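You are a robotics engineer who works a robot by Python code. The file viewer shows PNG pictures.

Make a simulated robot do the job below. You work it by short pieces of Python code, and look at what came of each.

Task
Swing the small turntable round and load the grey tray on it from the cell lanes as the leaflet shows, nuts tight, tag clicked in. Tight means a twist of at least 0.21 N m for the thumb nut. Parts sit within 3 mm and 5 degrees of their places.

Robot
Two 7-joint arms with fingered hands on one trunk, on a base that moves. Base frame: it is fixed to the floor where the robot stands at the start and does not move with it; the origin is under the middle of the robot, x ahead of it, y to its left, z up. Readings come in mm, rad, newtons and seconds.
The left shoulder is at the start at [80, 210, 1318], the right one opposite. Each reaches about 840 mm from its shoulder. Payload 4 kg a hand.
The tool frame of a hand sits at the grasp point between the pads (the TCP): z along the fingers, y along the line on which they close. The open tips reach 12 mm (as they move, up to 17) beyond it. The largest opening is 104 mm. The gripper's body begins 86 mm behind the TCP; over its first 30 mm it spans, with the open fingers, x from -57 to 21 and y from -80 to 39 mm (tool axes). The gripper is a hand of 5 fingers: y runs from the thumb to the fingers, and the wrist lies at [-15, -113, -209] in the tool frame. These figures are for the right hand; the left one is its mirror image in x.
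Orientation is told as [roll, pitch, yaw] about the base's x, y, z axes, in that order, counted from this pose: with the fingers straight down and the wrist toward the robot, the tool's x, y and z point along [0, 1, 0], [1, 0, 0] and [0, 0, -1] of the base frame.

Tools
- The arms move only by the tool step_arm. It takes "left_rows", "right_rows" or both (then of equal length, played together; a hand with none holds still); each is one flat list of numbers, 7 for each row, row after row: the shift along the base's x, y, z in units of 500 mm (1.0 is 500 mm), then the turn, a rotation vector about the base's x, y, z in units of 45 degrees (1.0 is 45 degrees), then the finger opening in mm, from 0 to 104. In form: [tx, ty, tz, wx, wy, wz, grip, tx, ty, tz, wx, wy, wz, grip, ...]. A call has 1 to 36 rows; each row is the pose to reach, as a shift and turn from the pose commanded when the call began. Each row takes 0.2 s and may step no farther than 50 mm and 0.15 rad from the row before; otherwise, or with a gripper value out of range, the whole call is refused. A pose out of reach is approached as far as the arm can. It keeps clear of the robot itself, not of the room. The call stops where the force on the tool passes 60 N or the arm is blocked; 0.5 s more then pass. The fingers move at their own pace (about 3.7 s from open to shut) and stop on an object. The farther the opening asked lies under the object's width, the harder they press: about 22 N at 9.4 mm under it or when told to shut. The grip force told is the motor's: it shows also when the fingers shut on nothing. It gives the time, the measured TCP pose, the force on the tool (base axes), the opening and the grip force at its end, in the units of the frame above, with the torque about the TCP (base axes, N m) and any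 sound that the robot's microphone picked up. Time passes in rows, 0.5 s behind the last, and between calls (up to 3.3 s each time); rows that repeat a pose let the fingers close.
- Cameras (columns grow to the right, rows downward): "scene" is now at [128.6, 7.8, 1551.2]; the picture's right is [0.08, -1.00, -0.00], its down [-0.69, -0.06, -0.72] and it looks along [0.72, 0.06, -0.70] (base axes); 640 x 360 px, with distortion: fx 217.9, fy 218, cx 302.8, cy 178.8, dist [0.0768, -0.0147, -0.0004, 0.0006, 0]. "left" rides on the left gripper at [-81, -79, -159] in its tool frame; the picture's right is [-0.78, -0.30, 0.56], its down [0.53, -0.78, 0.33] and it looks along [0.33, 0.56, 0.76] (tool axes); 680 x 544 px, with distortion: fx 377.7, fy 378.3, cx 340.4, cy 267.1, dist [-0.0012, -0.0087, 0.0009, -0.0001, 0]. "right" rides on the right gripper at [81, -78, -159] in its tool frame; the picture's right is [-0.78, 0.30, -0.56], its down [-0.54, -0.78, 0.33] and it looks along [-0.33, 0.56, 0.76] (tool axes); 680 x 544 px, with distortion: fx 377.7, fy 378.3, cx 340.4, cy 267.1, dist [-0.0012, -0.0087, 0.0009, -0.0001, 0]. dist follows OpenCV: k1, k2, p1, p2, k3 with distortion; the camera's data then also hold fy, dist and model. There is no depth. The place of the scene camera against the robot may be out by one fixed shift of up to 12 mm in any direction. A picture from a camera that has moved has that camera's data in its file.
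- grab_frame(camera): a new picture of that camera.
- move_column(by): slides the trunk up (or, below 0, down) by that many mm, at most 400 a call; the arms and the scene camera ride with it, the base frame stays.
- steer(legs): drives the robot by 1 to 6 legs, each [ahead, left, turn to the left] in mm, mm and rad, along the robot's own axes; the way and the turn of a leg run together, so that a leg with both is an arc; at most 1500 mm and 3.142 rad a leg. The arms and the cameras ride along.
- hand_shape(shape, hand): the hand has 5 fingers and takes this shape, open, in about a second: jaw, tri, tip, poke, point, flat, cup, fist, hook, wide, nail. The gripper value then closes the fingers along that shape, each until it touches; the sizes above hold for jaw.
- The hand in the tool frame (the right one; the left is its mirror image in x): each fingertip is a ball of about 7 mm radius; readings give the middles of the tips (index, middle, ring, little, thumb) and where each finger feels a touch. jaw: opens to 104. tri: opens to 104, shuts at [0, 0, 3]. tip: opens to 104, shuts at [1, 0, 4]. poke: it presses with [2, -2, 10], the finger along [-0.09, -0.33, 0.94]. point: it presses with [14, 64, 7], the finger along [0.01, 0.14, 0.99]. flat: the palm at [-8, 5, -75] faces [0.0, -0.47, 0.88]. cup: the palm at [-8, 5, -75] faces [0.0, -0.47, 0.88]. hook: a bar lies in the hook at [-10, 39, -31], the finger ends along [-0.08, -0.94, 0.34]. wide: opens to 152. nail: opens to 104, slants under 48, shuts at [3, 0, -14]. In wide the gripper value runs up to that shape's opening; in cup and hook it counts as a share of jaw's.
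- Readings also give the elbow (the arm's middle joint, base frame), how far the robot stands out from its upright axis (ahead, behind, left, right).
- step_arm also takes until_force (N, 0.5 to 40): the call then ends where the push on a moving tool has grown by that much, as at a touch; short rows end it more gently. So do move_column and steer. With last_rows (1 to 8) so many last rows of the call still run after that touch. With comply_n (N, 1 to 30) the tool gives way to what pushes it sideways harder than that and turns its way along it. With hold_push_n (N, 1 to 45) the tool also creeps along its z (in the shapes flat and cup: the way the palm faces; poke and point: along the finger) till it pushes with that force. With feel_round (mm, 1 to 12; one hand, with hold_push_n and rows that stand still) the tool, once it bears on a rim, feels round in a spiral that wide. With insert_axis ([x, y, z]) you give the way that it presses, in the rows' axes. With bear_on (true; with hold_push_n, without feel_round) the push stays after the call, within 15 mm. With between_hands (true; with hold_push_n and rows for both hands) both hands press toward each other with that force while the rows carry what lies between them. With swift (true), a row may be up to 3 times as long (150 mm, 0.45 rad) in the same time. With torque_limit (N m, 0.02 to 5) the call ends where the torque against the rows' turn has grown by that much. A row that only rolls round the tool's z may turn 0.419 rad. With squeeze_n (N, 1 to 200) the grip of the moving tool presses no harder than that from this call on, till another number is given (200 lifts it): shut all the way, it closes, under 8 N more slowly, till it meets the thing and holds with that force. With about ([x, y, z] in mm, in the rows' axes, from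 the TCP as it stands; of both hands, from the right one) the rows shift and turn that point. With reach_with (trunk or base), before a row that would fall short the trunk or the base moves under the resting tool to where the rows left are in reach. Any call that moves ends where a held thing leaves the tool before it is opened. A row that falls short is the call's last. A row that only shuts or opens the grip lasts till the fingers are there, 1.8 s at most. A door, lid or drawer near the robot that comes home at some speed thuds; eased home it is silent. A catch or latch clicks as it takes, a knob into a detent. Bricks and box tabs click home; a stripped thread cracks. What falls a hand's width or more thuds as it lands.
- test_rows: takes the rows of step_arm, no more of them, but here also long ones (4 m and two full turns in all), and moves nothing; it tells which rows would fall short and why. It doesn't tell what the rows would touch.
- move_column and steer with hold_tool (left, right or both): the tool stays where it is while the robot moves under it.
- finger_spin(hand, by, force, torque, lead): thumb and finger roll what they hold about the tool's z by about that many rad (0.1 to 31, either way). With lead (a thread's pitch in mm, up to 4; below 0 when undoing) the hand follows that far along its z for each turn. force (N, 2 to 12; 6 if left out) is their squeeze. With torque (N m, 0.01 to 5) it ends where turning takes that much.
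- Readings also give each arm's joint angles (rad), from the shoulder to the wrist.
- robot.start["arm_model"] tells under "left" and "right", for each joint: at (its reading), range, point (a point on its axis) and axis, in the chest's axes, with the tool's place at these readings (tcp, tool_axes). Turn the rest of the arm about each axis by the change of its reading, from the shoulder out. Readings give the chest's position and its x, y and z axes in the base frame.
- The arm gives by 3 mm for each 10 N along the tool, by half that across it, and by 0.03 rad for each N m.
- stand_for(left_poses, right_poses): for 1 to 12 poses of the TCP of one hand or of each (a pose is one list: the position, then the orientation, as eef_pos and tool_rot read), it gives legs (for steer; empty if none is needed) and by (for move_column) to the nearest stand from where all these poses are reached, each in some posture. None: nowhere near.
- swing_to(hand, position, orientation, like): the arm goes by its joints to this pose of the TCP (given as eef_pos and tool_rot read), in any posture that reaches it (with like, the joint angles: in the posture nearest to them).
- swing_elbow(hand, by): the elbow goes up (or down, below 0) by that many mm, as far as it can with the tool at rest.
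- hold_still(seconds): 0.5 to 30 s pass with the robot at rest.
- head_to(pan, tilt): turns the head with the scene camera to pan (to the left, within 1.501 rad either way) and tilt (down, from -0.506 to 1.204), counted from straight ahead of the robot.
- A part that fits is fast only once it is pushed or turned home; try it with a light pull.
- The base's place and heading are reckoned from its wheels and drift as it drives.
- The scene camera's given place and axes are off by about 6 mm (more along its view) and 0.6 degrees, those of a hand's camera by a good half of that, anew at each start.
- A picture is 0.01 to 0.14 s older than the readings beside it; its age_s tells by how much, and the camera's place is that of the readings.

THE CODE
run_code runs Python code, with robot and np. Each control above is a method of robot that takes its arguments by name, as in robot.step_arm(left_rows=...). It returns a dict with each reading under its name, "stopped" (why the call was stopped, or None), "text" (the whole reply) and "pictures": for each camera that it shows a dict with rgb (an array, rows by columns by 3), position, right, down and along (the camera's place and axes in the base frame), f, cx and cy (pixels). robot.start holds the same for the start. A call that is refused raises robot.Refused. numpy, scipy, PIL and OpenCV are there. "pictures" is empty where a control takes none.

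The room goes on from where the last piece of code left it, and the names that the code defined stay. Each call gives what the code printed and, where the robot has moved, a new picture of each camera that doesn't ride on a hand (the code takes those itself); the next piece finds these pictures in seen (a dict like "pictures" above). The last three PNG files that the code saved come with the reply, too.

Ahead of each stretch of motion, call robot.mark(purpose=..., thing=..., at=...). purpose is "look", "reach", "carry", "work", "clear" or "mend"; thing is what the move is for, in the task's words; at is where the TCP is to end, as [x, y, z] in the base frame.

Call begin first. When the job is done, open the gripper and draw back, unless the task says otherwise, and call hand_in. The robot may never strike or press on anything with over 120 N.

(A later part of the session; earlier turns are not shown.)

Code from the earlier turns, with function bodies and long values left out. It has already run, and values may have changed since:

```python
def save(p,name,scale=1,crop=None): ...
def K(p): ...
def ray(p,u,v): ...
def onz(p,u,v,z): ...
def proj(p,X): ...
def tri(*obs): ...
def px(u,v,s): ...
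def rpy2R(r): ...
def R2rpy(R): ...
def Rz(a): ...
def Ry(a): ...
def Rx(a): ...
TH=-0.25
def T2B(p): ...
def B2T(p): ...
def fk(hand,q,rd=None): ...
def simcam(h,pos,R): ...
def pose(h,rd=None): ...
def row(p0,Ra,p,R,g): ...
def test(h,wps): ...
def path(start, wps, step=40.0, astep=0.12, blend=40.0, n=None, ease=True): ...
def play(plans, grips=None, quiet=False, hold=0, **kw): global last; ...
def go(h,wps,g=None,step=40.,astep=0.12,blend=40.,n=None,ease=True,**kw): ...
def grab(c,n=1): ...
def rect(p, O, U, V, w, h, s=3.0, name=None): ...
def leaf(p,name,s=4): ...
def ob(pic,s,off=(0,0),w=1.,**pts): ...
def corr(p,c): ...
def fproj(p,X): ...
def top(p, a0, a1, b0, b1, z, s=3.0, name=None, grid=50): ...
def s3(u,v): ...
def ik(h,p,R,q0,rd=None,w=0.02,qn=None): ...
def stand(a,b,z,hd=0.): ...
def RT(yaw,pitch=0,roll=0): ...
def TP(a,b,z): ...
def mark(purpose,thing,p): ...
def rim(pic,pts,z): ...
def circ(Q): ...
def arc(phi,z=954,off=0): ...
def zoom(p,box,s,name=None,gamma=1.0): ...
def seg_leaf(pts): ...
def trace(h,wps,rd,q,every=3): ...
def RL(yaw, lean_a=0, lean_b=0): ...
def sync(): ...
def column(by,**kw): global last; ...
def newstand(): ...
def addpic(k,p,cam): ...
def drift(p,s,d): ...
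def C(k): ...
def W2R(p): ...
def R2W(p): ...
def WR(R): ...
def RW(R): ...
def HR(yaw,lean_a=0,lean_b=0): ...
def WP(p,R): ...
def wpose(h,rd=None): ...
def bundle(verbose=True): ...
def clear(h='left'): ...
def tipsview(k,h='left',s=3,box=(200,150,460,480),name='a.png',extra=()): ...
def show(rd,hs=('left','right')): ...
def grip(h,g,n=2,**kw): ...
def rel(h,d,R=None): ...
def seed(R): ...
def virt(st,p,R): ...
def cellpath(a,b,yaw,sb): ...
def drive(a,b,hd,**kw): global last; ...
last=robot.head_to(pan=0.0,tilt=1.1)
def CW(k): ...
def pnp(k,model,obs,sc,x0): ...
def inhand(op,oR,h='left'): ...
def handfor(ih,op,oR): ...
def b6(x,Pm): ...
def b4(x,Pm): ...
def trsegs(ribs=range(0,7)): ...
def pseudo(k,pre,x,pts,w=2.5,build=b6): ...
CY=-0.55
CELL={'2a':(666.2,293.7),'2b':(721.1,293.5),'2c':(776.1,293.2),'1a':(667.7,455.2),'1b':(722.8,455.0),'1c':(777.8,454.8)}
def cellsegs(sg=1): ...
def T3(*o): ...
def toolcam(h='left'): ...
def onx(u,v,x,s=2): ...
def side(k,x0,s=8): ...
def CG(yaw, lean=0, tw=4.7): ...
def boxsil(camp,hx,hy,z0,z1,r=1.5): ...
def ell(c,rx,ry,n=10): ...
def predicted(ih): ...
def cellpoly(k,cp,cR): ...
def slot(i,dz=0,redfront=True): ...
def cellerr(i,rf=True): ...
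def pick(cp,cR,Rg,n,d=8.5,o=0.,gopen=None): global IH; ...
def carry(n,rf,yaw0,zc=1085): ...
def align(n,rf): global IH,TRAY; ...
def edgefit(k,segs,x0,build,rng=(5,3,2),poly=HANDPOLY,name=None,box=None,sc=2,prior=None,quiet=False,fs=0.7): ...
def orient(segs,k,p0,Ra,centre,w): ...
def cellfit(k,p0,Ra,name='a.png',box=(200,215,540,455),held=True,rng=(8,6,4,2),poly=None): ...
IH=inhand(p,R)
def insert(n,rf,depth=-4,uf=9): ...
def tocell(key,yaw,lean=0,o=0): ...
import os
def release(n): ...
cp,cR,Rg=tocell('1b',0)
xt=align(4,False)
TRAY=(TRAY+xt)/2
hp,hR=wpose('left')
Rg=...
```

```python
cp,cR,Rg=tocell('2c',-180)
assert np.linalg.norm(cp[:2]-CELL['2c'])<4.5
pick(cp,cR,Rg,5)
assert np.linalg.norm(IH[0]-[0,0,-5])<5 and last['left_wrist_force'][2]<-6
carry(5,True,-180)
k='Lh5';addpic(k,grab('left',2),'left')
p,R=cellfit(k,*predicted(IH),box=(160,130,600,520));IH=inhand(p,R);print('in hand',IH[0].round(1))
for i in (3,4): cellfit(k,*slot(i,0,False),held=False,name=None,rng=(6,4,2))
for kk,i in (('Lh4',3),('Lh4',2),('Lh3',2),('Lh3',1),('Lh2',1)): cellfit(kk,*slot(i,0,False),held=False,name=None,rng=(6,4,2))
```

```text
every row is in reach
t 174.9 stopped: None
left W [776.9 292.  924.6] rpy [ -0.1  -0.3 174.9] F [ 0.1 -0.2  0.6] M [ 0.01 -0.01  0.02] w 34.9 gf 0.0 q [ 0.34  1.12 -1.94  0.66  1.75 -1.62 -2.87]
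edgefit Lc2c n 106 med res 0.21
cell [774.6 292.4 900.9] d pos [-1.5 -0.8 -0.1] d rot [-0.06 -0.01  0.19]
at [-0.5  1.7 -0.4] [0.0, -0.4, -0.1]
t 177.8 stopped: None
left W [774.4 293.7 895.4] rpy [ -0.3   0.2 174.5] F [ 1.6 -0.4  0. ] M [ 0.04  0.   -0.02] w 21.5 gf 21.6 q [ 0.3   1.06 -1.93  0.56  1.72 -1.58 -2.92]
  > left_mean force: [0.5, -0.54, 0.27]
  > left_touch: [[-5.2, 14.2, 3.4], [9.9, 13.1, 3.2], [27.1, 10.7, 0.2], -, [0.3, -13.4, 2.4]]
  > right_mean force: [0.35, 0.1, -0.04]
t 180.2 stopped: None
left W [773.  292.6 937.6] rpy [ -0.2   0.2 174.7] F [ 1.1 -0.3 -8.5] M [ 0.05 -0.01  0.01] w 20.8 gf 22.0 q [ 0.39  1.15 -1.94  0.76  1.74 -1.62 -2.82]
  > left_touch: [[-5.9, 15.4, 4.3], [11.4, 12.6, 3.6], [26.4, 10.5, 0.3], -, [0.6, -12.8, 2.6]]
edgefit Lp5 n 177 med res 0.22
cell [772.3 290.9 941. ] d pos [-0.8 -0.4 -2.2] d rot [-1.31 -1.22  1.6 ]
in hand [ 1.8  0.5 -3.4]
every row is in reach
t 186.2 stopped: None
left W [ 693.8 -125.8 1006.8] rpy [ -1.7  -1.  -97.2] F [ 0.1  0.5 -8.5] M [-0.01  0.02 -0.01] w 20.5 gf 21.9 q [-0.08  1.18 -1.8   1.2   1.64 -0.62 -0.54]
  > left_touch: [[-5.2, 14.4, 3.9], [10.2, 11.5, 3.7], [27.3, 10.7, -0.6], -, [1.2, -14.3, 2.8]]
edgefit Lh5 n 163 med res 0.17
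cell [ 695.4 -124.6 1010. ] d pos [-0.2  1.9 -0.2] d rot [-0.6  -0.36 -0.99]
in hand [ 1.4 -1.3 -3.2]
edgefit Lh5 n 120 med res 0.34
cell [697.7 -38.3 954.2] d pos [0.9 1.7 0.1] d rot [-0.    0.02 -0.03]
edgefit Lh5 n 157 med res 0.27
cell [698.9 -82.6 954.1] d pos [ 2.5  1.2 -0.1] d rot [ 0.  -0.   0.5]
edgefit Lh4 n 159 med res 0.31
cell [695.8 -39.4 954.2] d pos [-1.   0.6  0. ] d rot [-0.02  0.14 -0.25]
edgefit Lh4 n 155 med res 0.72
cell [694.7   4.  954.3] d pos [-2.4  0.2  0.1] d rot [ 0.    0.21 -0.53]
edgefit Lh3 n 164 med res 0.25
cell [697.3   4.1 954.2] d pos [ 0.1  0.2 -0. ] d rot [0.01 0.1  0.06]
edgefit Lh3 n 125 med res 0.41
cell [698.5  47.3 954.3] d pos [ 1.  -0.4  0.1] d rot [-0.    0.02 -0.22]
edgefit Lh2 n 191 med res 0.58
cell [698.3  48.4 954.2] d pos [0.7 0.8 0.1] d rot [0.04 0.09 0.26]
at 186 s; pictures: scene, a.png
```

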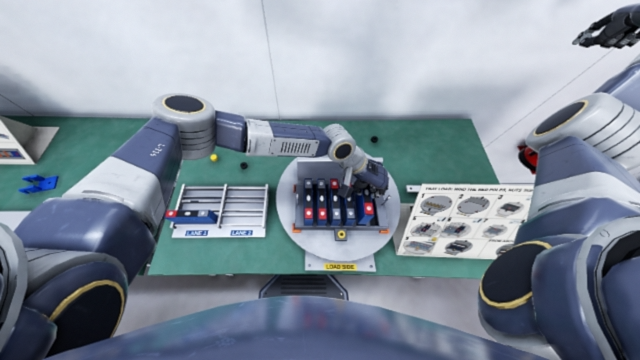

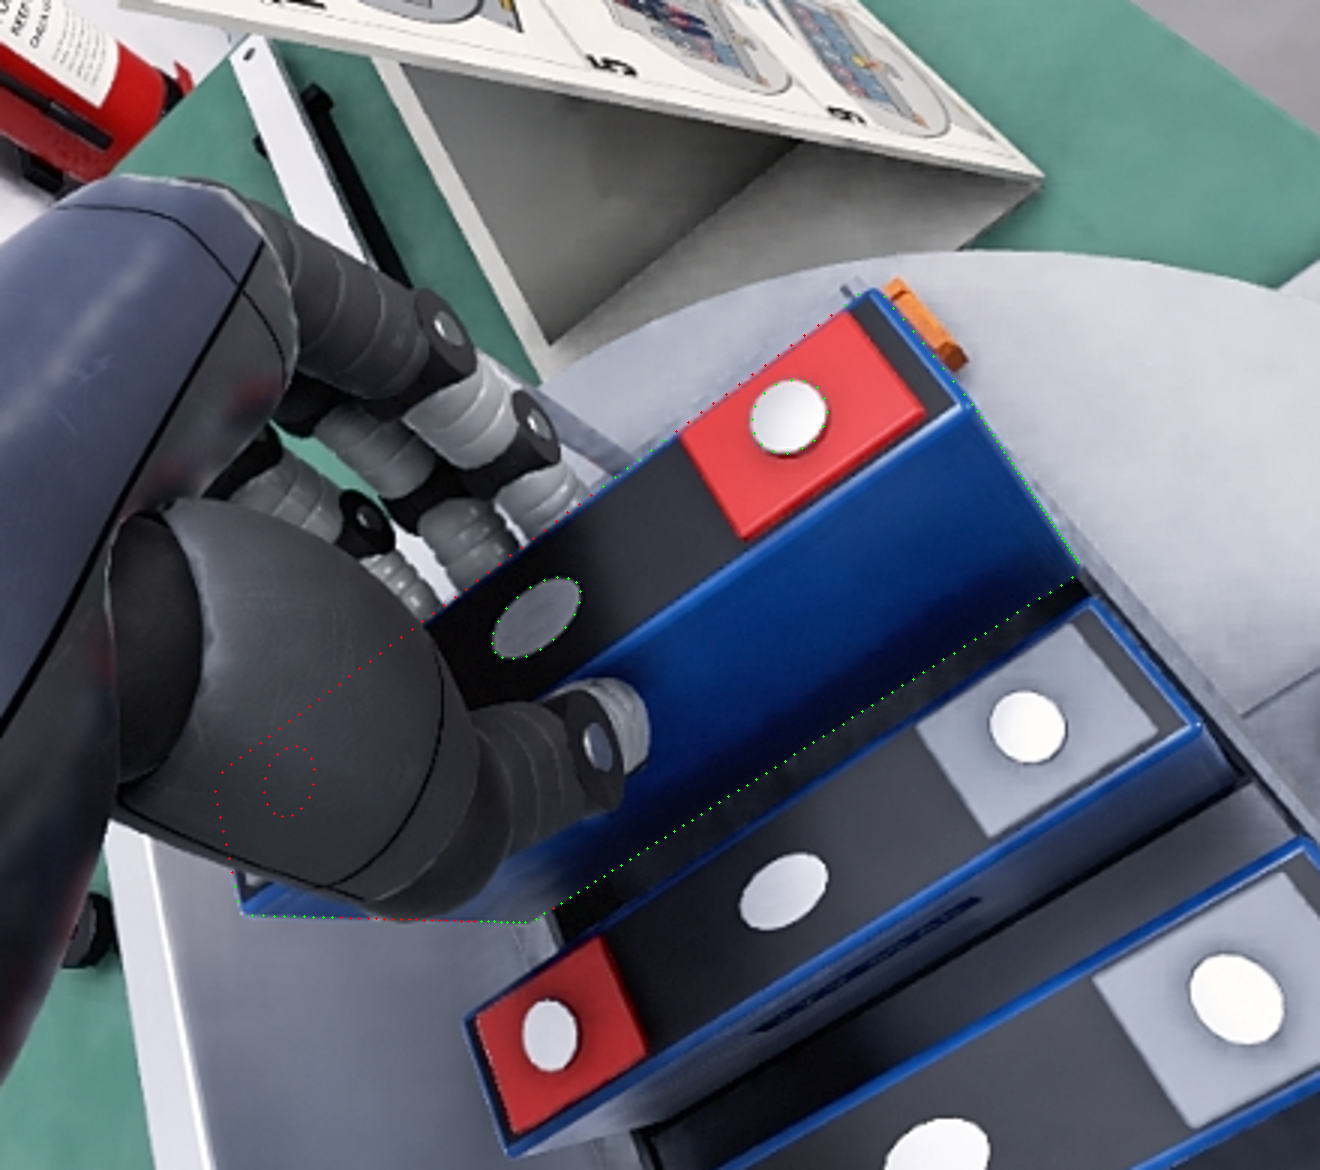

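```python
TRAY0=TRAY.copy();TRAY[:2]+=[1.4,1.0];insert(5,True,depth=-4)
```

```text
top off [-0.9 -0.3 43.2] bottom off [-1.  -0.9 43.2] rot [-0.39  0.04 -0.15]
t 190.2 stopped: None
left W [ 697.1 -127.8  950.2] rpy [ -1.7  -0.5 -95.7] F [ 1.2 -0.1 -3.9] M [-0.03 -0.06 -0.02] w 20.4 gf 22.0 q [-0.15  1.06 -1.79  1.03  1.65 -0.56 -0.65]
  > left_touch: [[-7.0, 14.3, 4.3], [10.0, 11.7, 3.3], [27.3, 11.5, -0.4], -, [1.4, -14.5, 2.5]]
top off [ 1.3  0.  -0.8] bottom off [ 1.7  0.3 -0.8] rot [ 0.15 -0.24  0.37]
at 190 s; pictures: scene, l.png
```

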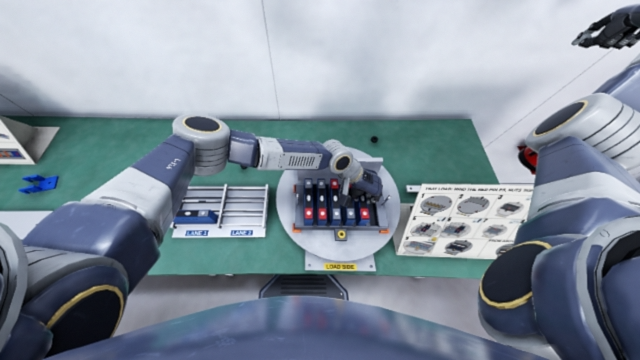

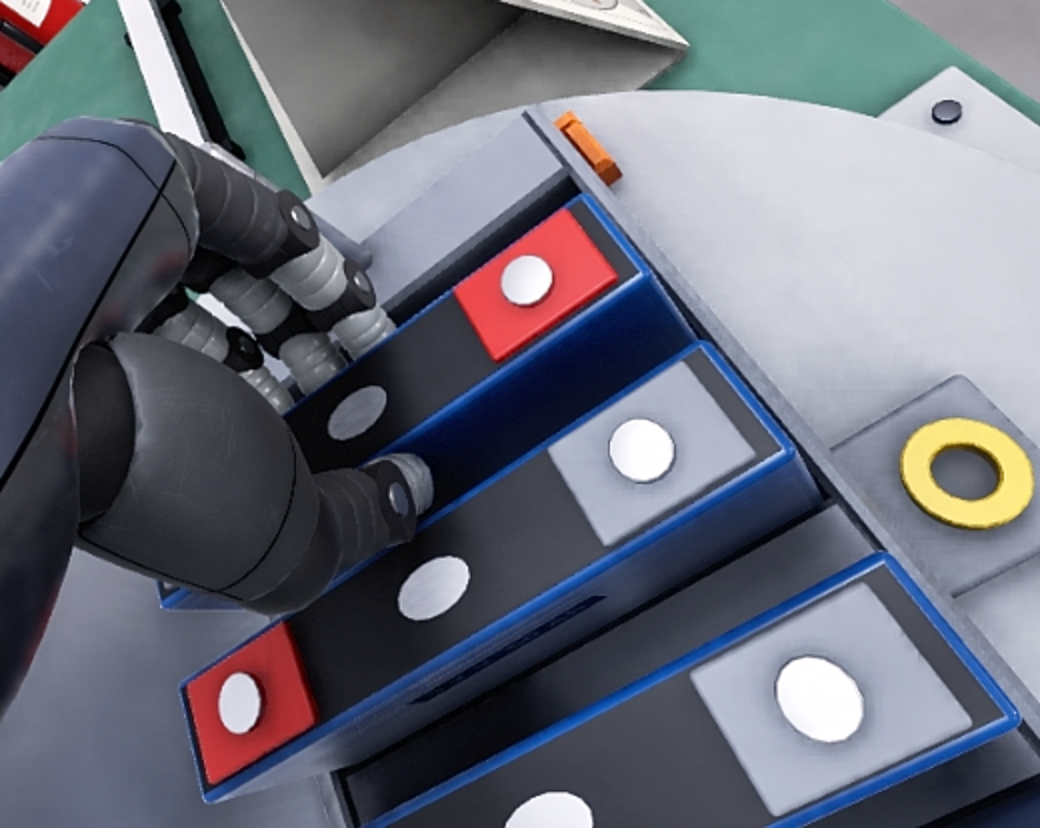

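```python
release(5)
cp,cR,Rg=tocell('1a',-180,30,6)
assert np.linalg.norm(cp[:2]-CELL['1a'])<4.5
pick(cp,cR,Rg,6,d=9,o=6)
def bearing(k,u,v):
    o,d=ray(CW(k),*px(u,v,2));return o.round(),d.round(3)
for k,pts in (('L19',[(690,445),(270,130),(600,470),(130,190),(290,440),(10,285)]),('L26',[(1145,712),(1355,470),(1270,872),(1355,820)])):
    for u,v in pts:
        o,d=bearing(k,u,v);print(k,o,'a at b=0,70,140:',[round(o[0]+d[0]*(b-o[1])/d[1]) for b in (0,70,140)],'b at a=250',round(o[1]+d[1]*(250-o[0])/d[0]))
```

```text
t 191.9 stopped: None
left W [ 699.5 -131.5  960.5] rpy [ -1.7  -0.5 -95.7] F [-0.3 -0.2 -0.1] M [-0.01  0.02  0.01] w 32.3 gf 0.0 q [-0.15  1.08 -1.78  1.03  1.65 -0.59 -0.63]
every row is in reach
t 196.5 stopped: None
left W [665.6 449.8 934.4] rpy [-29.6  -2.3 175.6] F [-0.1  0.2  0.2] M [-0.02  0.04  0.  ] w 34.7 gf 0.1 q [ 0.7   1.17 -2.28  1.14  1.43 -1.62 -2.4 ]
edgefit Lc1a n 139 med res 0.47
cell [666.7 455.2 900.8] d pos [-1.   0.  -0.2] d rot [ 0.01  0.05 -0.25]
at [ 0.5  0.2 -1.2] [0.7, 0.3, 0.0]
t 200.5 stopped: None
left W [667.5 449.9 894.6] rpy [-30.3  -2.5 175.2] F [0.8 1.1 0.1] M [ 0.03  0.04 -0.04] w 20.9 gf 22.0 q [ 0.66  1.03 -2.24  0.97  1.34 -1.6  -2.45]
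  > left_mean force: [0.1, 0.11, 0.26]
  > left_touch: [[-7.3, 15.2, 4.0], [10.8, 13.4, 2.5], [26.7, 11.0, 0.0], [42.0, 10.1, -12.1], [0.3, -13.5, 2.4]]
  > right_mean force: [0.28, -0.11, -0.03]
t 202.5 stopped: None
left W [665.9 449.4 935.2] rpy [-30.   -2.3 175.2] F [ 0.2  0.1 -8.6] M [-0.09  0.01 -0.01] w 20.3 gf 22.3 q [ 0.73  1.13 -2.22  1.15  1.35 -1.68 -2.4 ]
  > left_touch: [[-5.6, 13.5, 4.0], [10.3, 12.9, 3.5], [26.6, 10.9, -0.4], [41.7, 10.1, -12.5], [0.9, -13.9, 3.1]]
edgefit Lp6 n 170 med res 0.18
cell [665.9 455.1 940. ] d pos [ 0.8  0.3 -1.5] d rot [-1.79  0.85  0.2 ]
in hand [-7.3  0.7 -1.3]
L19 [ 739.  392. 1089.] a at b=0,70,140: [-206, -37, 132] b at a=250 189
L19 [ 739.  392. 1089.] a at b=0,70,140: [-201, -33, 135] b at a=250 188
L19 [ 739.  392. 1089.] a at b=0,70,140: [60, 181, 302] b at a=250 110
L19 [ 739.  392. 1089.] a at b=0,70,140: [68, 187, 307] b at a=250 107
L19 [ 739.  392. 1089.] a at b=0,70,140: [270, 353, 437] b at a=250 -16
L19 [ 739.  392. 1089.] a at b=0,70,140: [243, 331, 420] b at a=250 6
L26 [ 719.  134. 1175.] a at b=0,70,140: [298, 518, 738] b at a=250 -15
L26 [ 719.  134. 1175.] a at b=0,70,140: [301, 519, 738] b at a=250 -16
L26 [ 719.  134. 1175.] a at b=0,70,140: [7794, 4098, 402] b at a=250 143
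L26 [ 719.  134. 1175.] a at b=0,70,140: [14186, 7151, 116] b at a=250 139
at 203 s; pictures: scene, a.png
```

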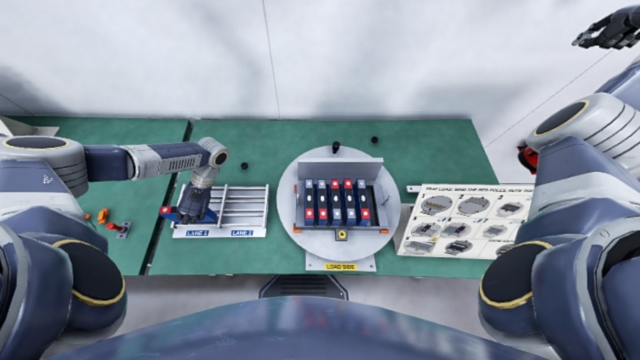

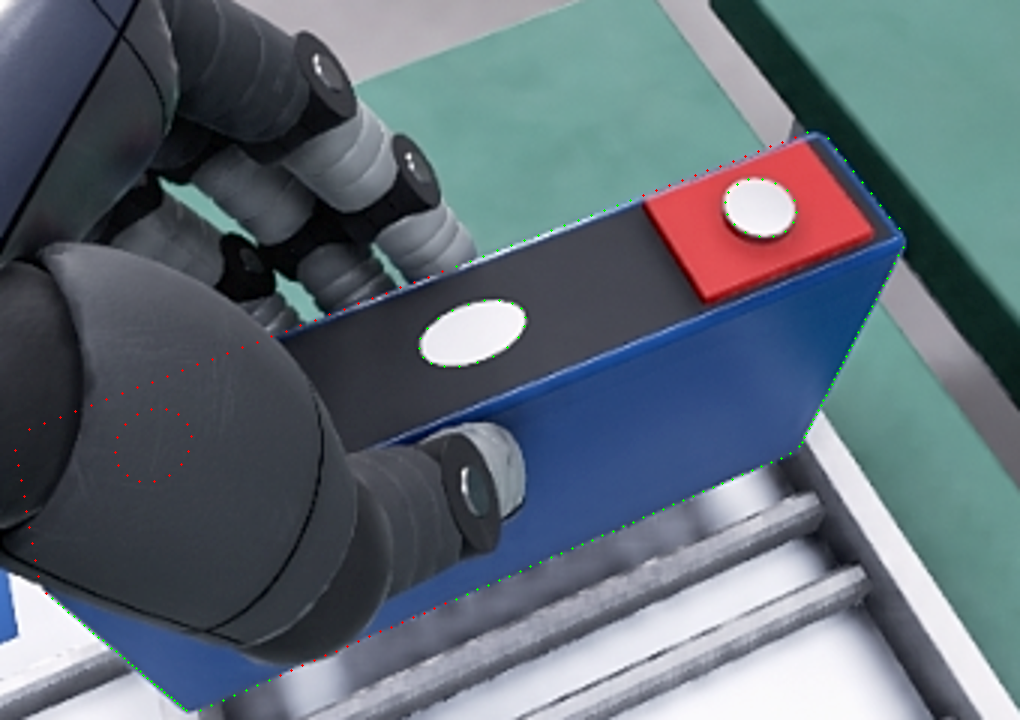

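```python
TRAY=TRAY0.copy();TRAY[:2]+=[.7,.5]
sync();hp,hR=wpose('left')
g1=handfor(IH,*slot(6,135));g2=handfor(IH,*slot(6,56));g3=handfor(IH,*slot(6,-6))
print(g1[0],g3[0],R2W(list(last['robot x, y, heading'][:2])+[0]))
for dz in (80,100,120):
    up=np.array([0,0,dz])
    wps=[WP((hp[0],hp[1]-20,1000),hR),WP((690,260,1090+dz*.7),CG(-140,30)),WP((700,130,1095+dz),CG(-110,30)),WP((700,130,1095+dz),CG(-110,30)),WP(g1[0]+up,g1[1]),WP(g2[0]+up,g2[1]),WP(g3[0]+up,g3[1])]
    print(dz,test('left',wps).split('\n')[0],ik('left',*wps[-1],np.array([0,1,-1.8,.6,2.1,-1.1,-1.1]),w=.002))
```

```text
[ 701.771 -170.824 1084.146] [ 701.771 -170.824  943.146] [327.379  67.218   0.   ]
80 every row is in reach (array([-0.556,  1.162, -1.537,  0.224,  2.358, -1.232, -1.018]), np.float64(1.5669756991856655e-05))
100 every row is in reach (array([-0.492,  1.191, -1.555,  0.345,  2.336, -1.21 , -0.947]), np.float64(8.948642762616335e-06))
120 every row is in reach (array([-0.447,  1.223, -1.566,  0.435,  2.323, -1.2  , -0.887]), np.float64(5.856350744446708e-06))
at 203 s; pictures: scene
```

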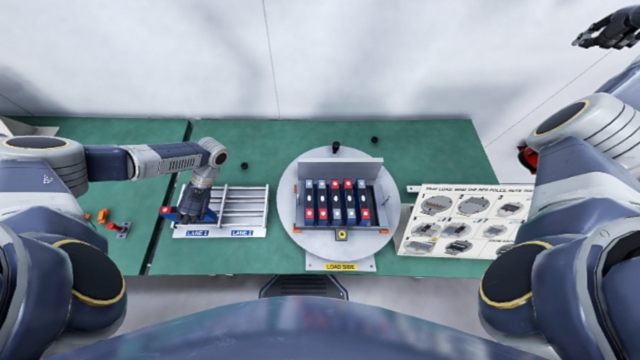

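```python
g1=handfor(IH,*slot(6,168))
wps=[WP((hp[0],hp[1]-8,985),hR),WP((680,340,1050),CG(-160,30)),WP((700,170,1100),CG(-118,30)),WP((701,-40,1115),g1[1]),WP(*g1)]
t=test('left',wps).split('\n')[0];print(t);assert t.startswith('every')
go('left',wps,step=30,astep=.1,blend=30)
column(-110);show(last)
k='Lh6';addpic(k,grab('left',2),'left')
p,R=cellfit(k,*predicted(IH),box=(160,130,600,520),rng=(10,8,6,4,2));IH=inhand(p,R);print('in hand',IH[0].round(1))
for i in (4,5): cellfit(k,*slot(i,0,False),held=False,name=None,rng=(6,4,2))
cellerr(6)
```

```text
every row is in reach
t 208.8 stopped: None
left W [ 703.2 -170.7 1117.1] rpy [-32.3  -1.4 -94.6] F [ 0.3 -0.4 -9.5] M [-0.03 -0.07  0.  ] w 19.8 gf 22.0 q [-0.35  1.3  -1.52  0.63  2.24 -1.21 -0.72]
  > left_touch: [[-6.0, 13.7, 4.0], [10.2, 12.8, 4.2], [27.6, 11.0, 0.2], [43.7, 8.7, -11.6], [1.2, -13.8, 3.3]]
chest [347.5, -17.5, 1310.7] None [-686.0, 154.0]
t 210.7 stopped: None
left W [ 703.9 -172.1 1008.5] rpy [-32.3  -1.4 -94.6] F [ 0.5  0.7 -8.6] M [-0.02 -0.06 -0.03] w 19.6 gf 22.3 q [-0.35  1.31 -1.55  0.63  2.26 -1.2  -0.73]
right W [ 928.7 -584.4 1139.9] rpy [  0.    0.1 -29.9] F [-0.6 -0.3  0.5] M [ 0.02 -0.    0.01] w 0.0 gf 0.0 q [ 0.73  1.4   0.16  0.5   0.02 -1.26 -0.29]
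  > left_touch: [[-5.9, 13.9, 3.5], [11.7, 12.5, 4.5], [27.8, 11.0, 0.4], [42.8, 10.3, -12.2], [0.8, -13.9, 2.5]]
edgefit Lh6 n 174 med res 0.11
cell [ 697.2 -170.5 1014.3] d pos [-1.1  1.7  0.8] d rot [ 0.26 -0.48 -0.12]
in hand [-8.8 -0.9 -1.3]
edgefit Lh6 n 102 med res 0.75
cell [699.2 -84.4 954.2] d pos [ 2.2 -1.1  0. ] d rot [-0.    0.01 -0.21]
edgefit Lh6 n 176 med res 0.26
cell [ 699.1 -128.2  954.3] d pos [ 2.4 -1.1  0.1] d rot [ 0.07 -0.    0.05]
top off [ 1.   0.4 60.2] bottom off [ 1.6  1.4 60.2] rot [ 0.66 -0.37  0.19]
at 211 s; pictures: scene, a.png
```

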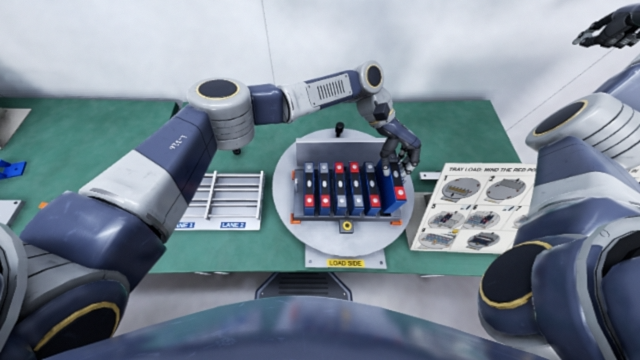

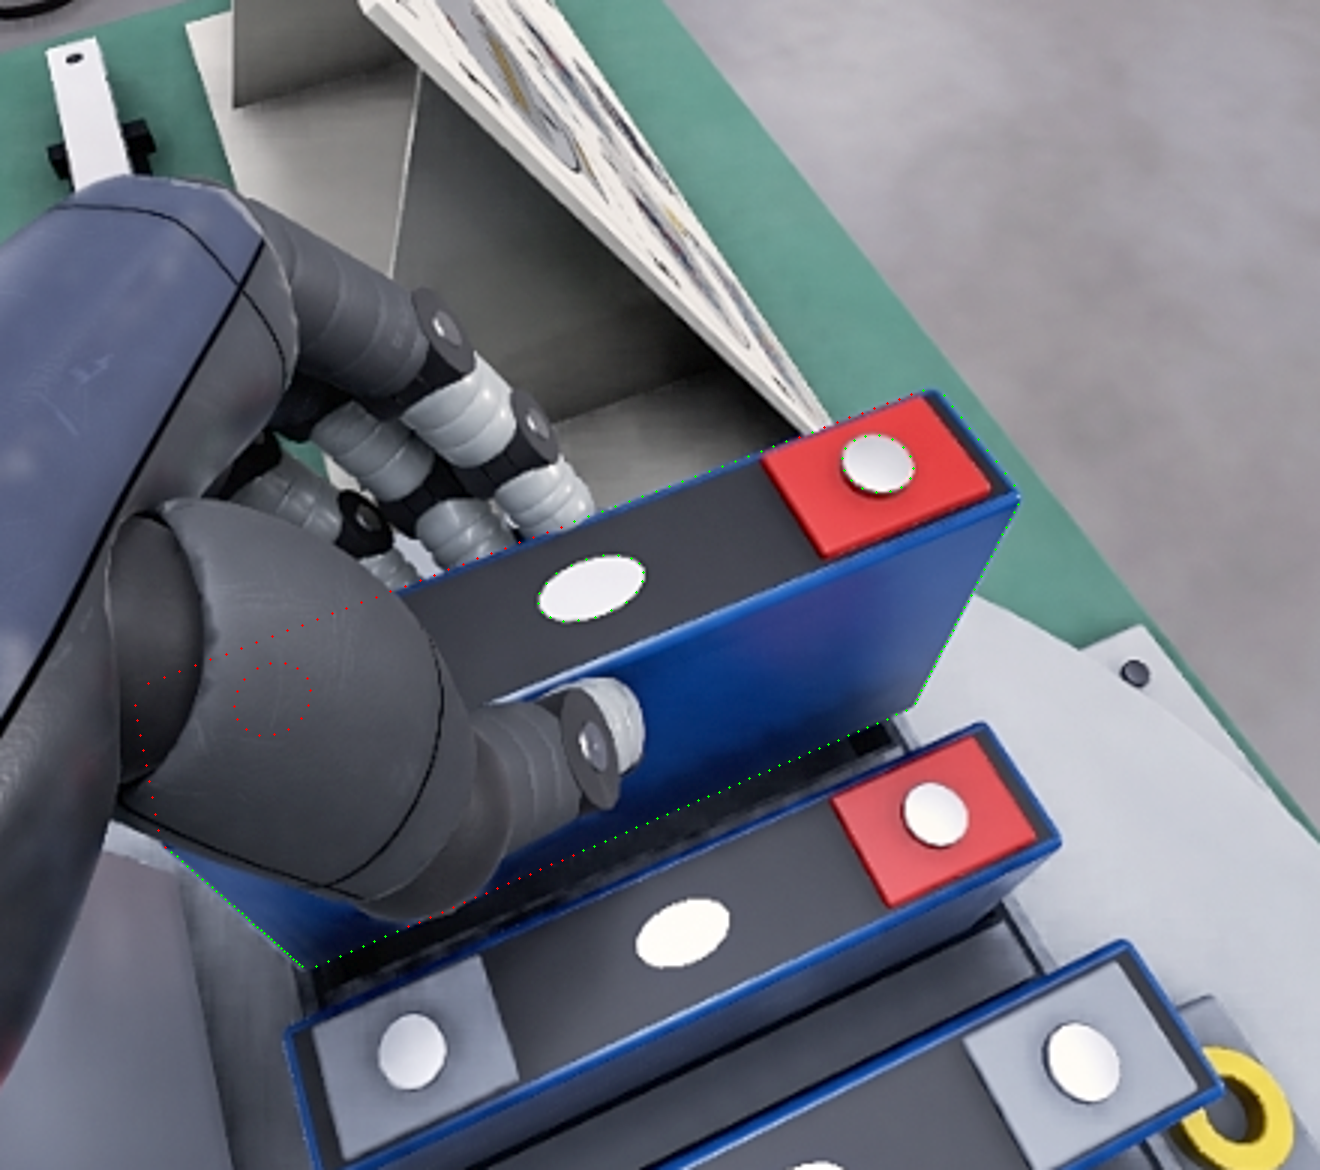

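```python
TRAY[:2]+=[1.8,-1.1];insert(6,True,depth=-4)
```

```text
top off [-0.9  1.5 45.3] bottom off [-1.   1.3 45.3] rot [-0.11  0.04 -0.51]
t 215.4 stopped: stopped in row 13 (left hand): the force on the tool changed by as much as was asked; the commanded pose now lies on the row's line, as far along as the tool got
left W [ 705.  -170.4  948.6] rpy [-32.8  -2.5 -94.2] F [ 0.3  3.4 -7.5] M [0.01 0.02 0.04] w 19.3 gf 21.9 q [-0.44  1.19 -1.48  0.43  2.25 -1.21 -0.89]
  > left_touch: [[-5.3, 14.5, 4.0], [10.9, 11.7, 2.5], [26.9, 10.8, 0.5], [42.9, 9.9, -11.7], [0.3, -14.7, 1.8]]
  > stopped in row 13 (left hand): the force on the tool changed by as much as was asked; the commanded pose now lies on the row's line, as far along as the tool got
top off [0.3 3.2 0.3] bottom off [0.  2.5 0.3] rot [-0.44  0.18  0.52]
at 215 s; pictures: scene, l.png
```

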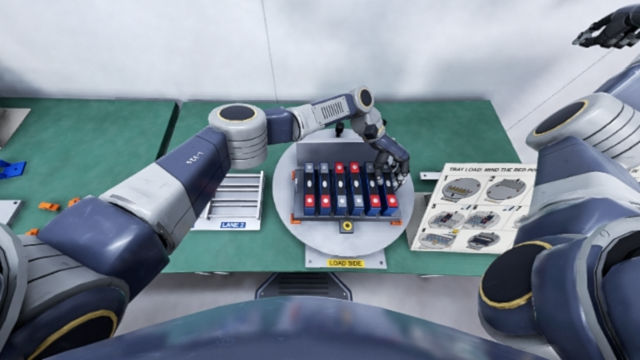

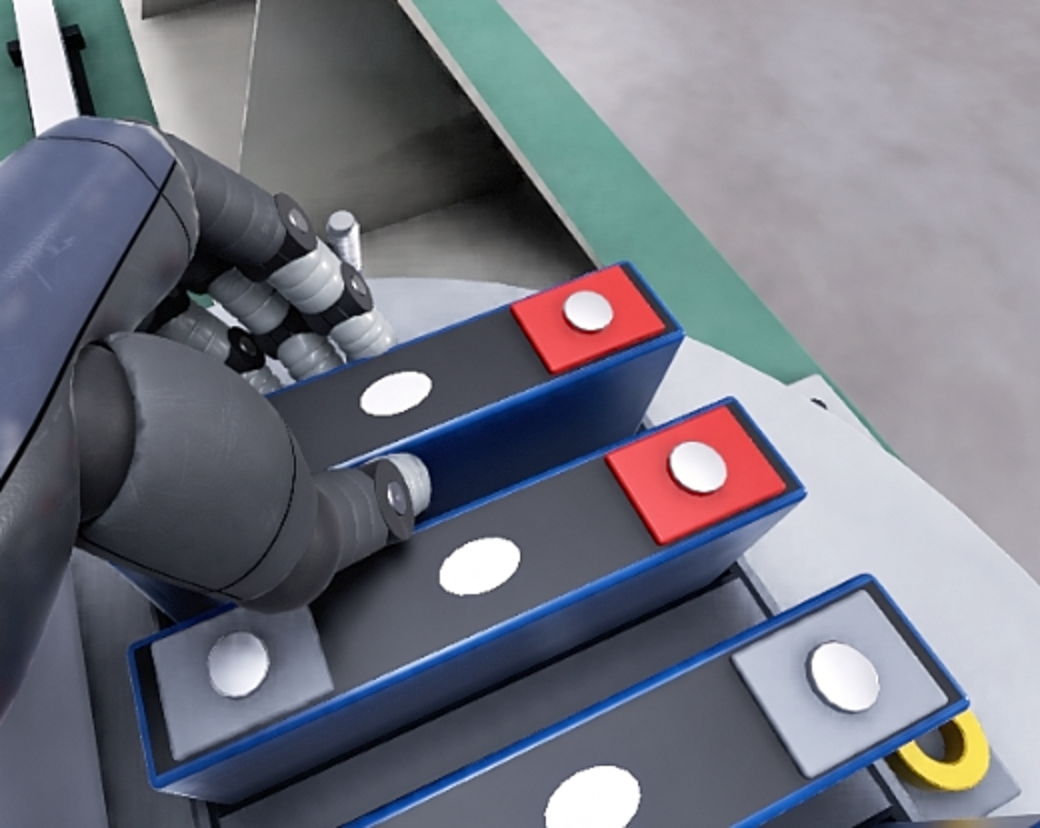

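```python
hp,hR=wpose('left');mark('clear','cell 6',W2R(hp+[40,0,90]))
w=lambda d:WP(hp+np.array(d),hR)
play({'left':[w((0,0,-1)),w((0,0,-1)),w((1.5,0,2)),w((5,0,8))]},{'left':[8,27,27,27]});sync()
go('left',[w((25,0,42)),WP((745,-150,1040),CG(-100,20))],step=20,blend=15)
L40=addpic('L40',grab('left',2),'left');save(L40,'l.png',2)
S40=addpic('S40',grab('scene',4),'scene');zoom(S40,(270,120,430,280),6,'s.png');
```

```text
t 217.1 stopped: None
left W [ 710.  -172.9  958.1] rpy [-32.5  -2.2 -94.6] F [ 2.2  1.  -0.5] M [ 0.02 -0.01  0.07] w 30.3 gf 0.1 q [-0.45  1.22 -1.47  0.41  2.24 -1.23 -0.89]
  > left_touch: [[-9.1, 31.6, 0.0], -, -, -, -]
t 218.9 stopped: None
left W [ 745.9 -150.2 1038. ] rpy [ -20.2   -1.4 -104.3] F [ 0.5 -0.2 -0.6] M [-0.04 -0.02  0.03] w 26.8 gf 0.1 q [-0.33  1.4  -1.52  0.61  2.18 -1.29 -0.91]
at 219 s; pictures: scene, l.png, s.png
```

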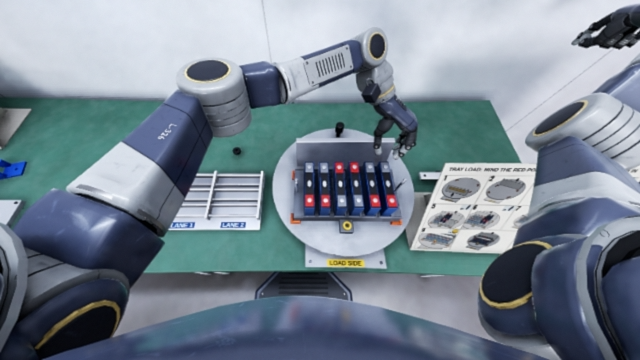

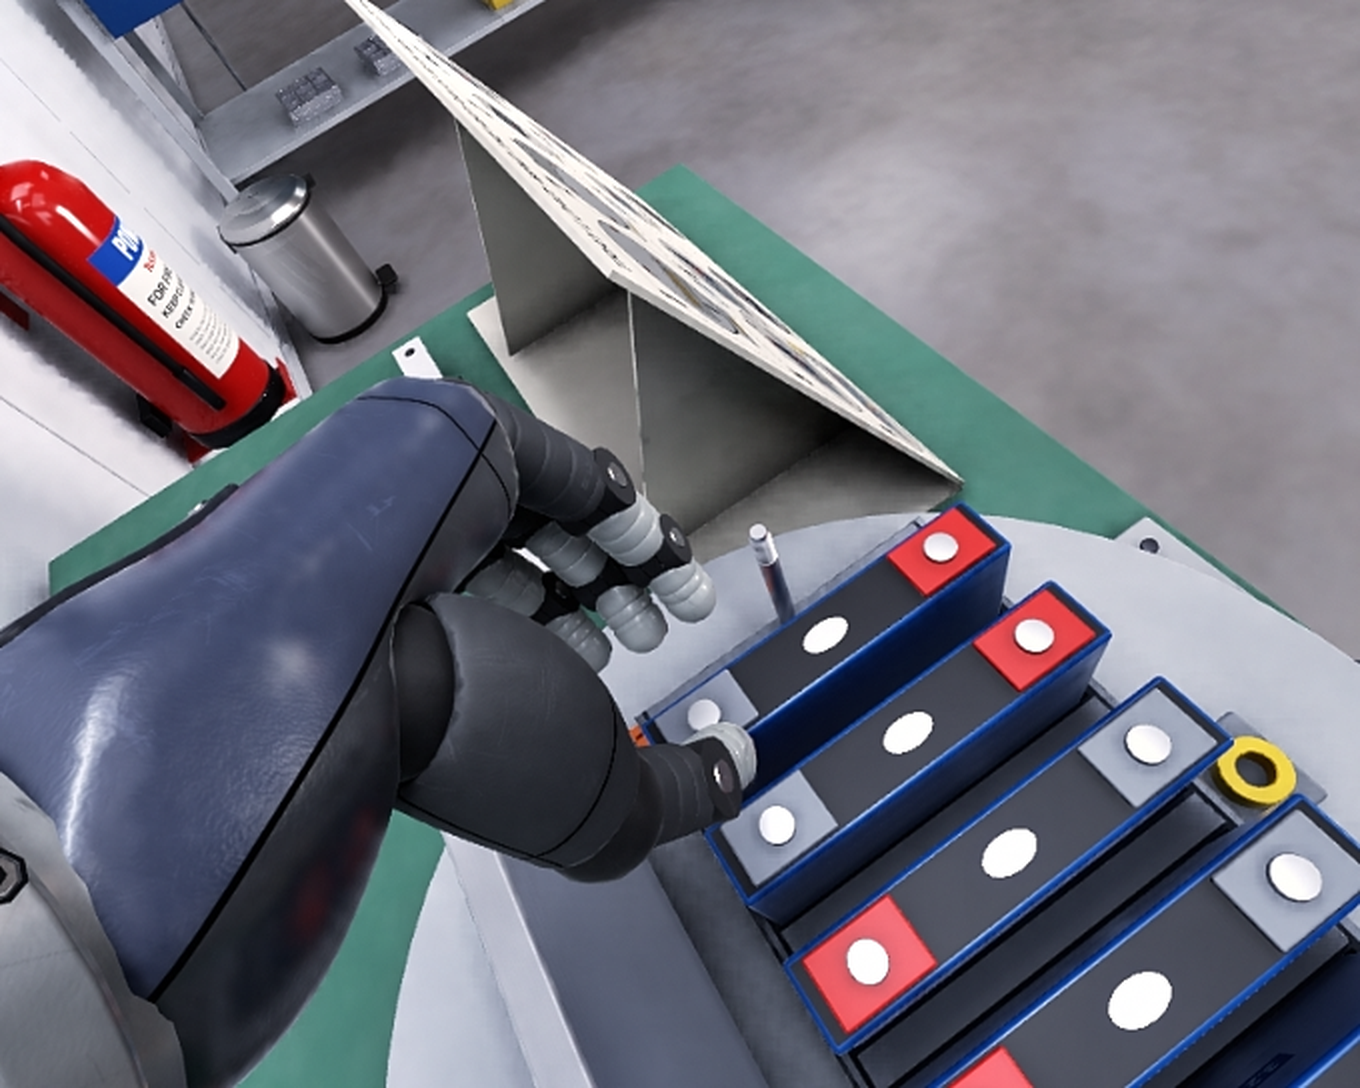

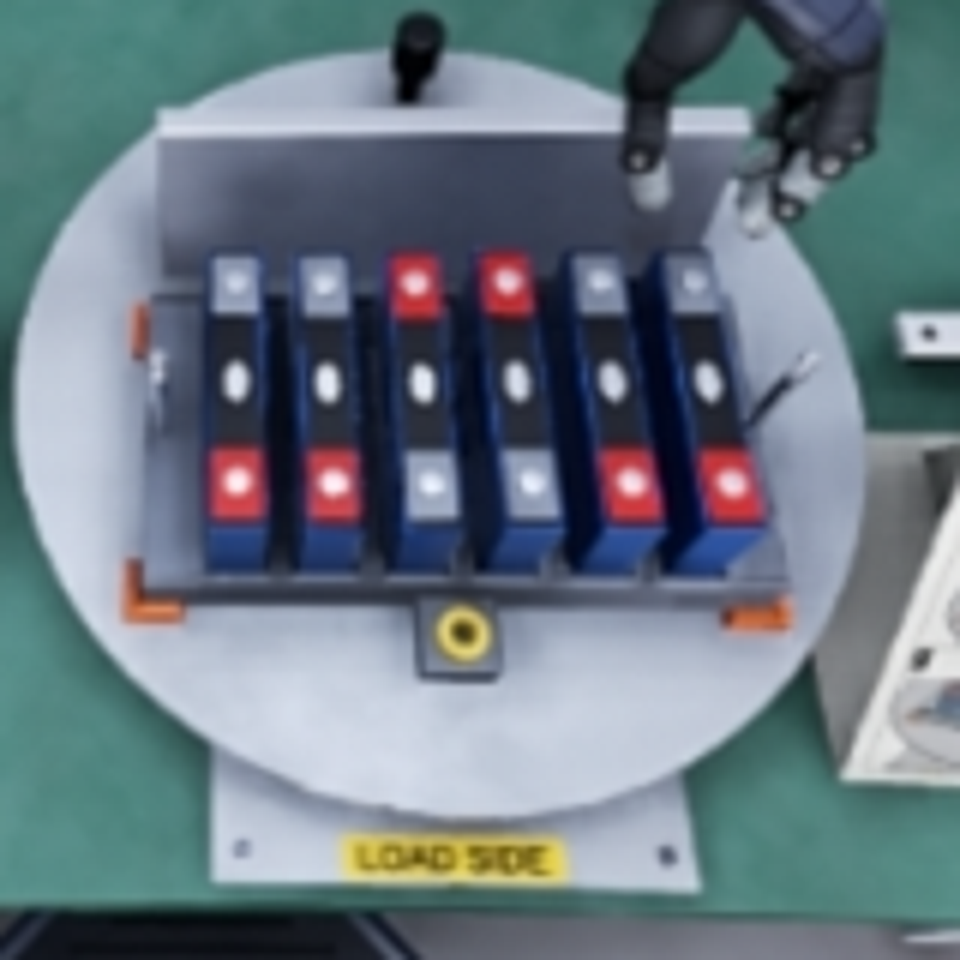

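```python
ob('L27',1.5,barHL=(269,213),barHR=(242,76),baseL=(882,495),scrL=(845,480))
ob('Lh2',2,barHL=(533,384),barHR=(452,198),baseR=(1053,217),scrR=(1044,247),leafTL=(326,69),leafBL=(883,218),tabBR=(251,419))
ob('L40',2,barHR=(410,352),leafTL=(612,277),leafBL=(964,482),baseR=(1148,516),scrR=(1149,545),tabBR=(49,563))
X=bundle(('barH','leaf','nut','tag'))
def vtest(st,wps,h='left'): return test(h,[virt(st,*w) for w in wps]).split('\n')[0]
Rb=CG(-180.8,6)
for st in [(410,-310,1310,-.38),(420,-310,1310,-.38),(410,-310,1310,-.5),(430,-280,1310,-.45)]:
    print(st,vtest(st,[((823,-549,1140),CG(-147)),((830,-510,1000),Rb),((788,-500,900),Rb),((788,-500,820),Rb)]))
    q=np.array(last['left_joint angles'])
    for p in [(823,-549,1140),(830,-510,1000),(788,-500,900),(788,-500,820)]:
        q,e=ik('left',T2B(p),Rz(TH)@(Rb if p[2]<1100 else CG(-147)),q,stand(*st));pts=fk('left',q,stand(*st))[2];print('   ',q.round(2),round(e,3),B2T(pts[3]).round(),seg_leaf(pts))
```

```text
scene [2.  6.3 2.7] [-2.9 -2.7  1.8]
left [-0.7  0.5  5.3] [-4.6  2.4  1.5]
right [ 0.8 -3.1  6.5] [-4.3  3.8  8.7]
drift [(array([1.3, 1.1]), np.float64(20.1)), (array([-7.4, -0. ]), np.float64(18.7))]
rms 0.36 worst [('L10', 'trayBL', 1.5), ('L15', 'tabBR', 1.7)]
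barHL [ 789.4 -354.2  824.2]
barHR [ 786.5 -645.5  824.8]
leafBL [ 544.5 -258.3  804.8]
leafBR [ 535.6 -676.5  807.1]
leafTL [ 695.2 -260.5 1064.7]
leafTR [ 686.2 -677.4 1066.4]
nut1 [903.5 318.6 815.9]
nut2 [1037.6 -254.1  816.3]
tag [939.1 448.5 822.1]
(410, -310, 1310, -0.38) every row is in reach
    [ 0.06  1.59 -1.44  0.93  2.14 -1.56 -1.36] 0.0 [ 854. -220. 1313.] [255. 296. 306.]
    [-0.19  1.38 -1.6   0.51  2.   -1.83 -2.09] 0.001 [ 822. -286. 1256.] [211. 229. 229.]
    [-0.19  1.2  -1.65  0.57  1.95 -1.64 -2.1 ] 0.0 [ 810. -278. 1205.] [172. 180. 173.]
    [-0.44  1.07 -1.62  0.1   1.98 -1.6  -2.37] 0.002 [ 758. -323. 1169.] [121. 119. 198.]
(420, -310, 1310, -0.38) every row is in reach
    [ 0.07  1.58 -1.43  0.97  2.13 -1.55 -1.33] 0.0 [ 864. -217. 1312.] [256. 301. 306.]
    [-0.17  1.38 -1.59  0.58  2.01 -1.81 -2.05] 0.001 [ 835. -280. 1255.] [213. 235. 229.]
    [-0.17  1.2  -1.65  0.63  1.95 -1.62 -2.06] 0.0 [ 822. -274. 1203.] [176. 187. 173.]
    [-0.39  1.07 -1.63  0.22  1.96 -1.57 -2.3 ] 0.001 [ 777. -312. 1168.] [131. 131. 198.]
(410, -310, 1310, -0.5) every row is in reach
    [ 0.26  1.57 -1.42  1.09  2.12 -1.53 -1.29] 0.0 [ 878. -215. 1308.] [252. 306. 306.]
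    [ 0.05  1.37 -1.59  0.75  2.   -1.78 -1.98] 0.001 [ 855. -273. 1251.] [215. 246. 229.]
    [ 0.04  1.19 -1.67  0.78  1.92 -1.59 -2.  ] 0.0 [ 841. -268. 1200.] [181. 198. 173.]
    [-0.11  1.06 -1.67  0.47  1.92 -1.52 -2.2 ] 0.001 [ 808. -297. 1165.] [145. 152. 198.]
(430, -280, 1310, -0.45) every row is in reach
    [ 0.08  1.58 -1.44  0.97  2.13 -1.51 -1.29] 0.0 [ 881. -214. 1312.] [262. 312. 306.]
    [-0.16  1.38 -1.58  0.57  2.02 -1.79 -2.  ] 0.001 [ 848. -276. 1254.] [219. 243. 229.]
    [-0.17  1.2  -1.64  0.61  1.96 -1.6  -2.02] 0.0 [ 834. -271. 1203.] [183. 194. 173.]
    [-0.39  1.07 -1.62  0.18  1.98 -1.56 -2.27] 0.001 [ 785. -308. 1168.] [136. 136. 198.]
at 219 s; pictures: scene
```

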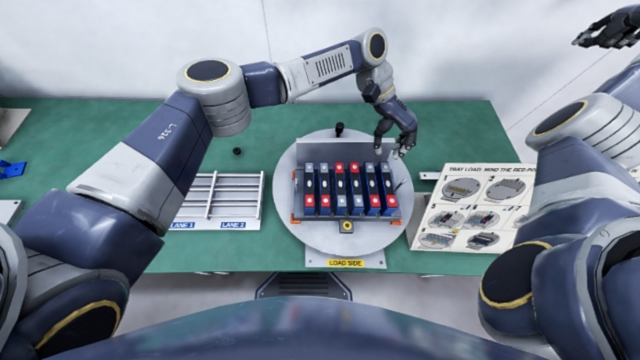

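```python
mark('reach','hold-down bar',W2R((788,-500,823)))
sync()
go('left',[WP((770,-110,1100),CG(-108,10)),WP((815,-10,1140),CG(-122,0))],g=40,blend=30)
drive(415,-305,-0.48)
clear()
L41=addpic('L41',grab('left',2),'left');save(L41,'l.png',2)
S41=addpic('S41',grab('scene',4),'scene');save(S41,'s.png',2)
```

```text
t 220.9 stopped: None
left W [ 813.4   -8.9 1139.3] rpy [   0.3   -0.1 -127. ] F [-0.  -0.3  0. ] M [-0.06  0.02  0.01] w 38.0 gf 0.0 q [ 0.06  1.59 -1.44  0.92  2.13 -1.53 -1.34]
t 224.0 stopped: None
left W [ 802.8 -611.3 1140.4] rpy [   0.1   -0.1 -155.2] F [ 0.  -0.1  0.1] M [ 0.01  0.   -0.02] w 38.0 gf 0.0 q [ 0.06  1.59 -1.44  0.91  2.13 -1.53 -1.34]
right W [  631.8 -1171.3  1138.8] rpy [  0.1   0.1 -58.1] F [ 0.2 -0.9  0. ] M [-0.02  0.03  0.02] w 0.0 gf 0.1 q [ 0.73  1.4   0.16  0.49  0.02 -1.26 -0.29]
base W [ 410.8 -308.7    0. ] -0.4933 chest z 1313.1
elbowW [ 864. -279. 1315.] wristW [ 910. -574. 1351.] leaflet gap [250. 301. 294.]
at 224 s; pictures: scene, l.png, s.png
```

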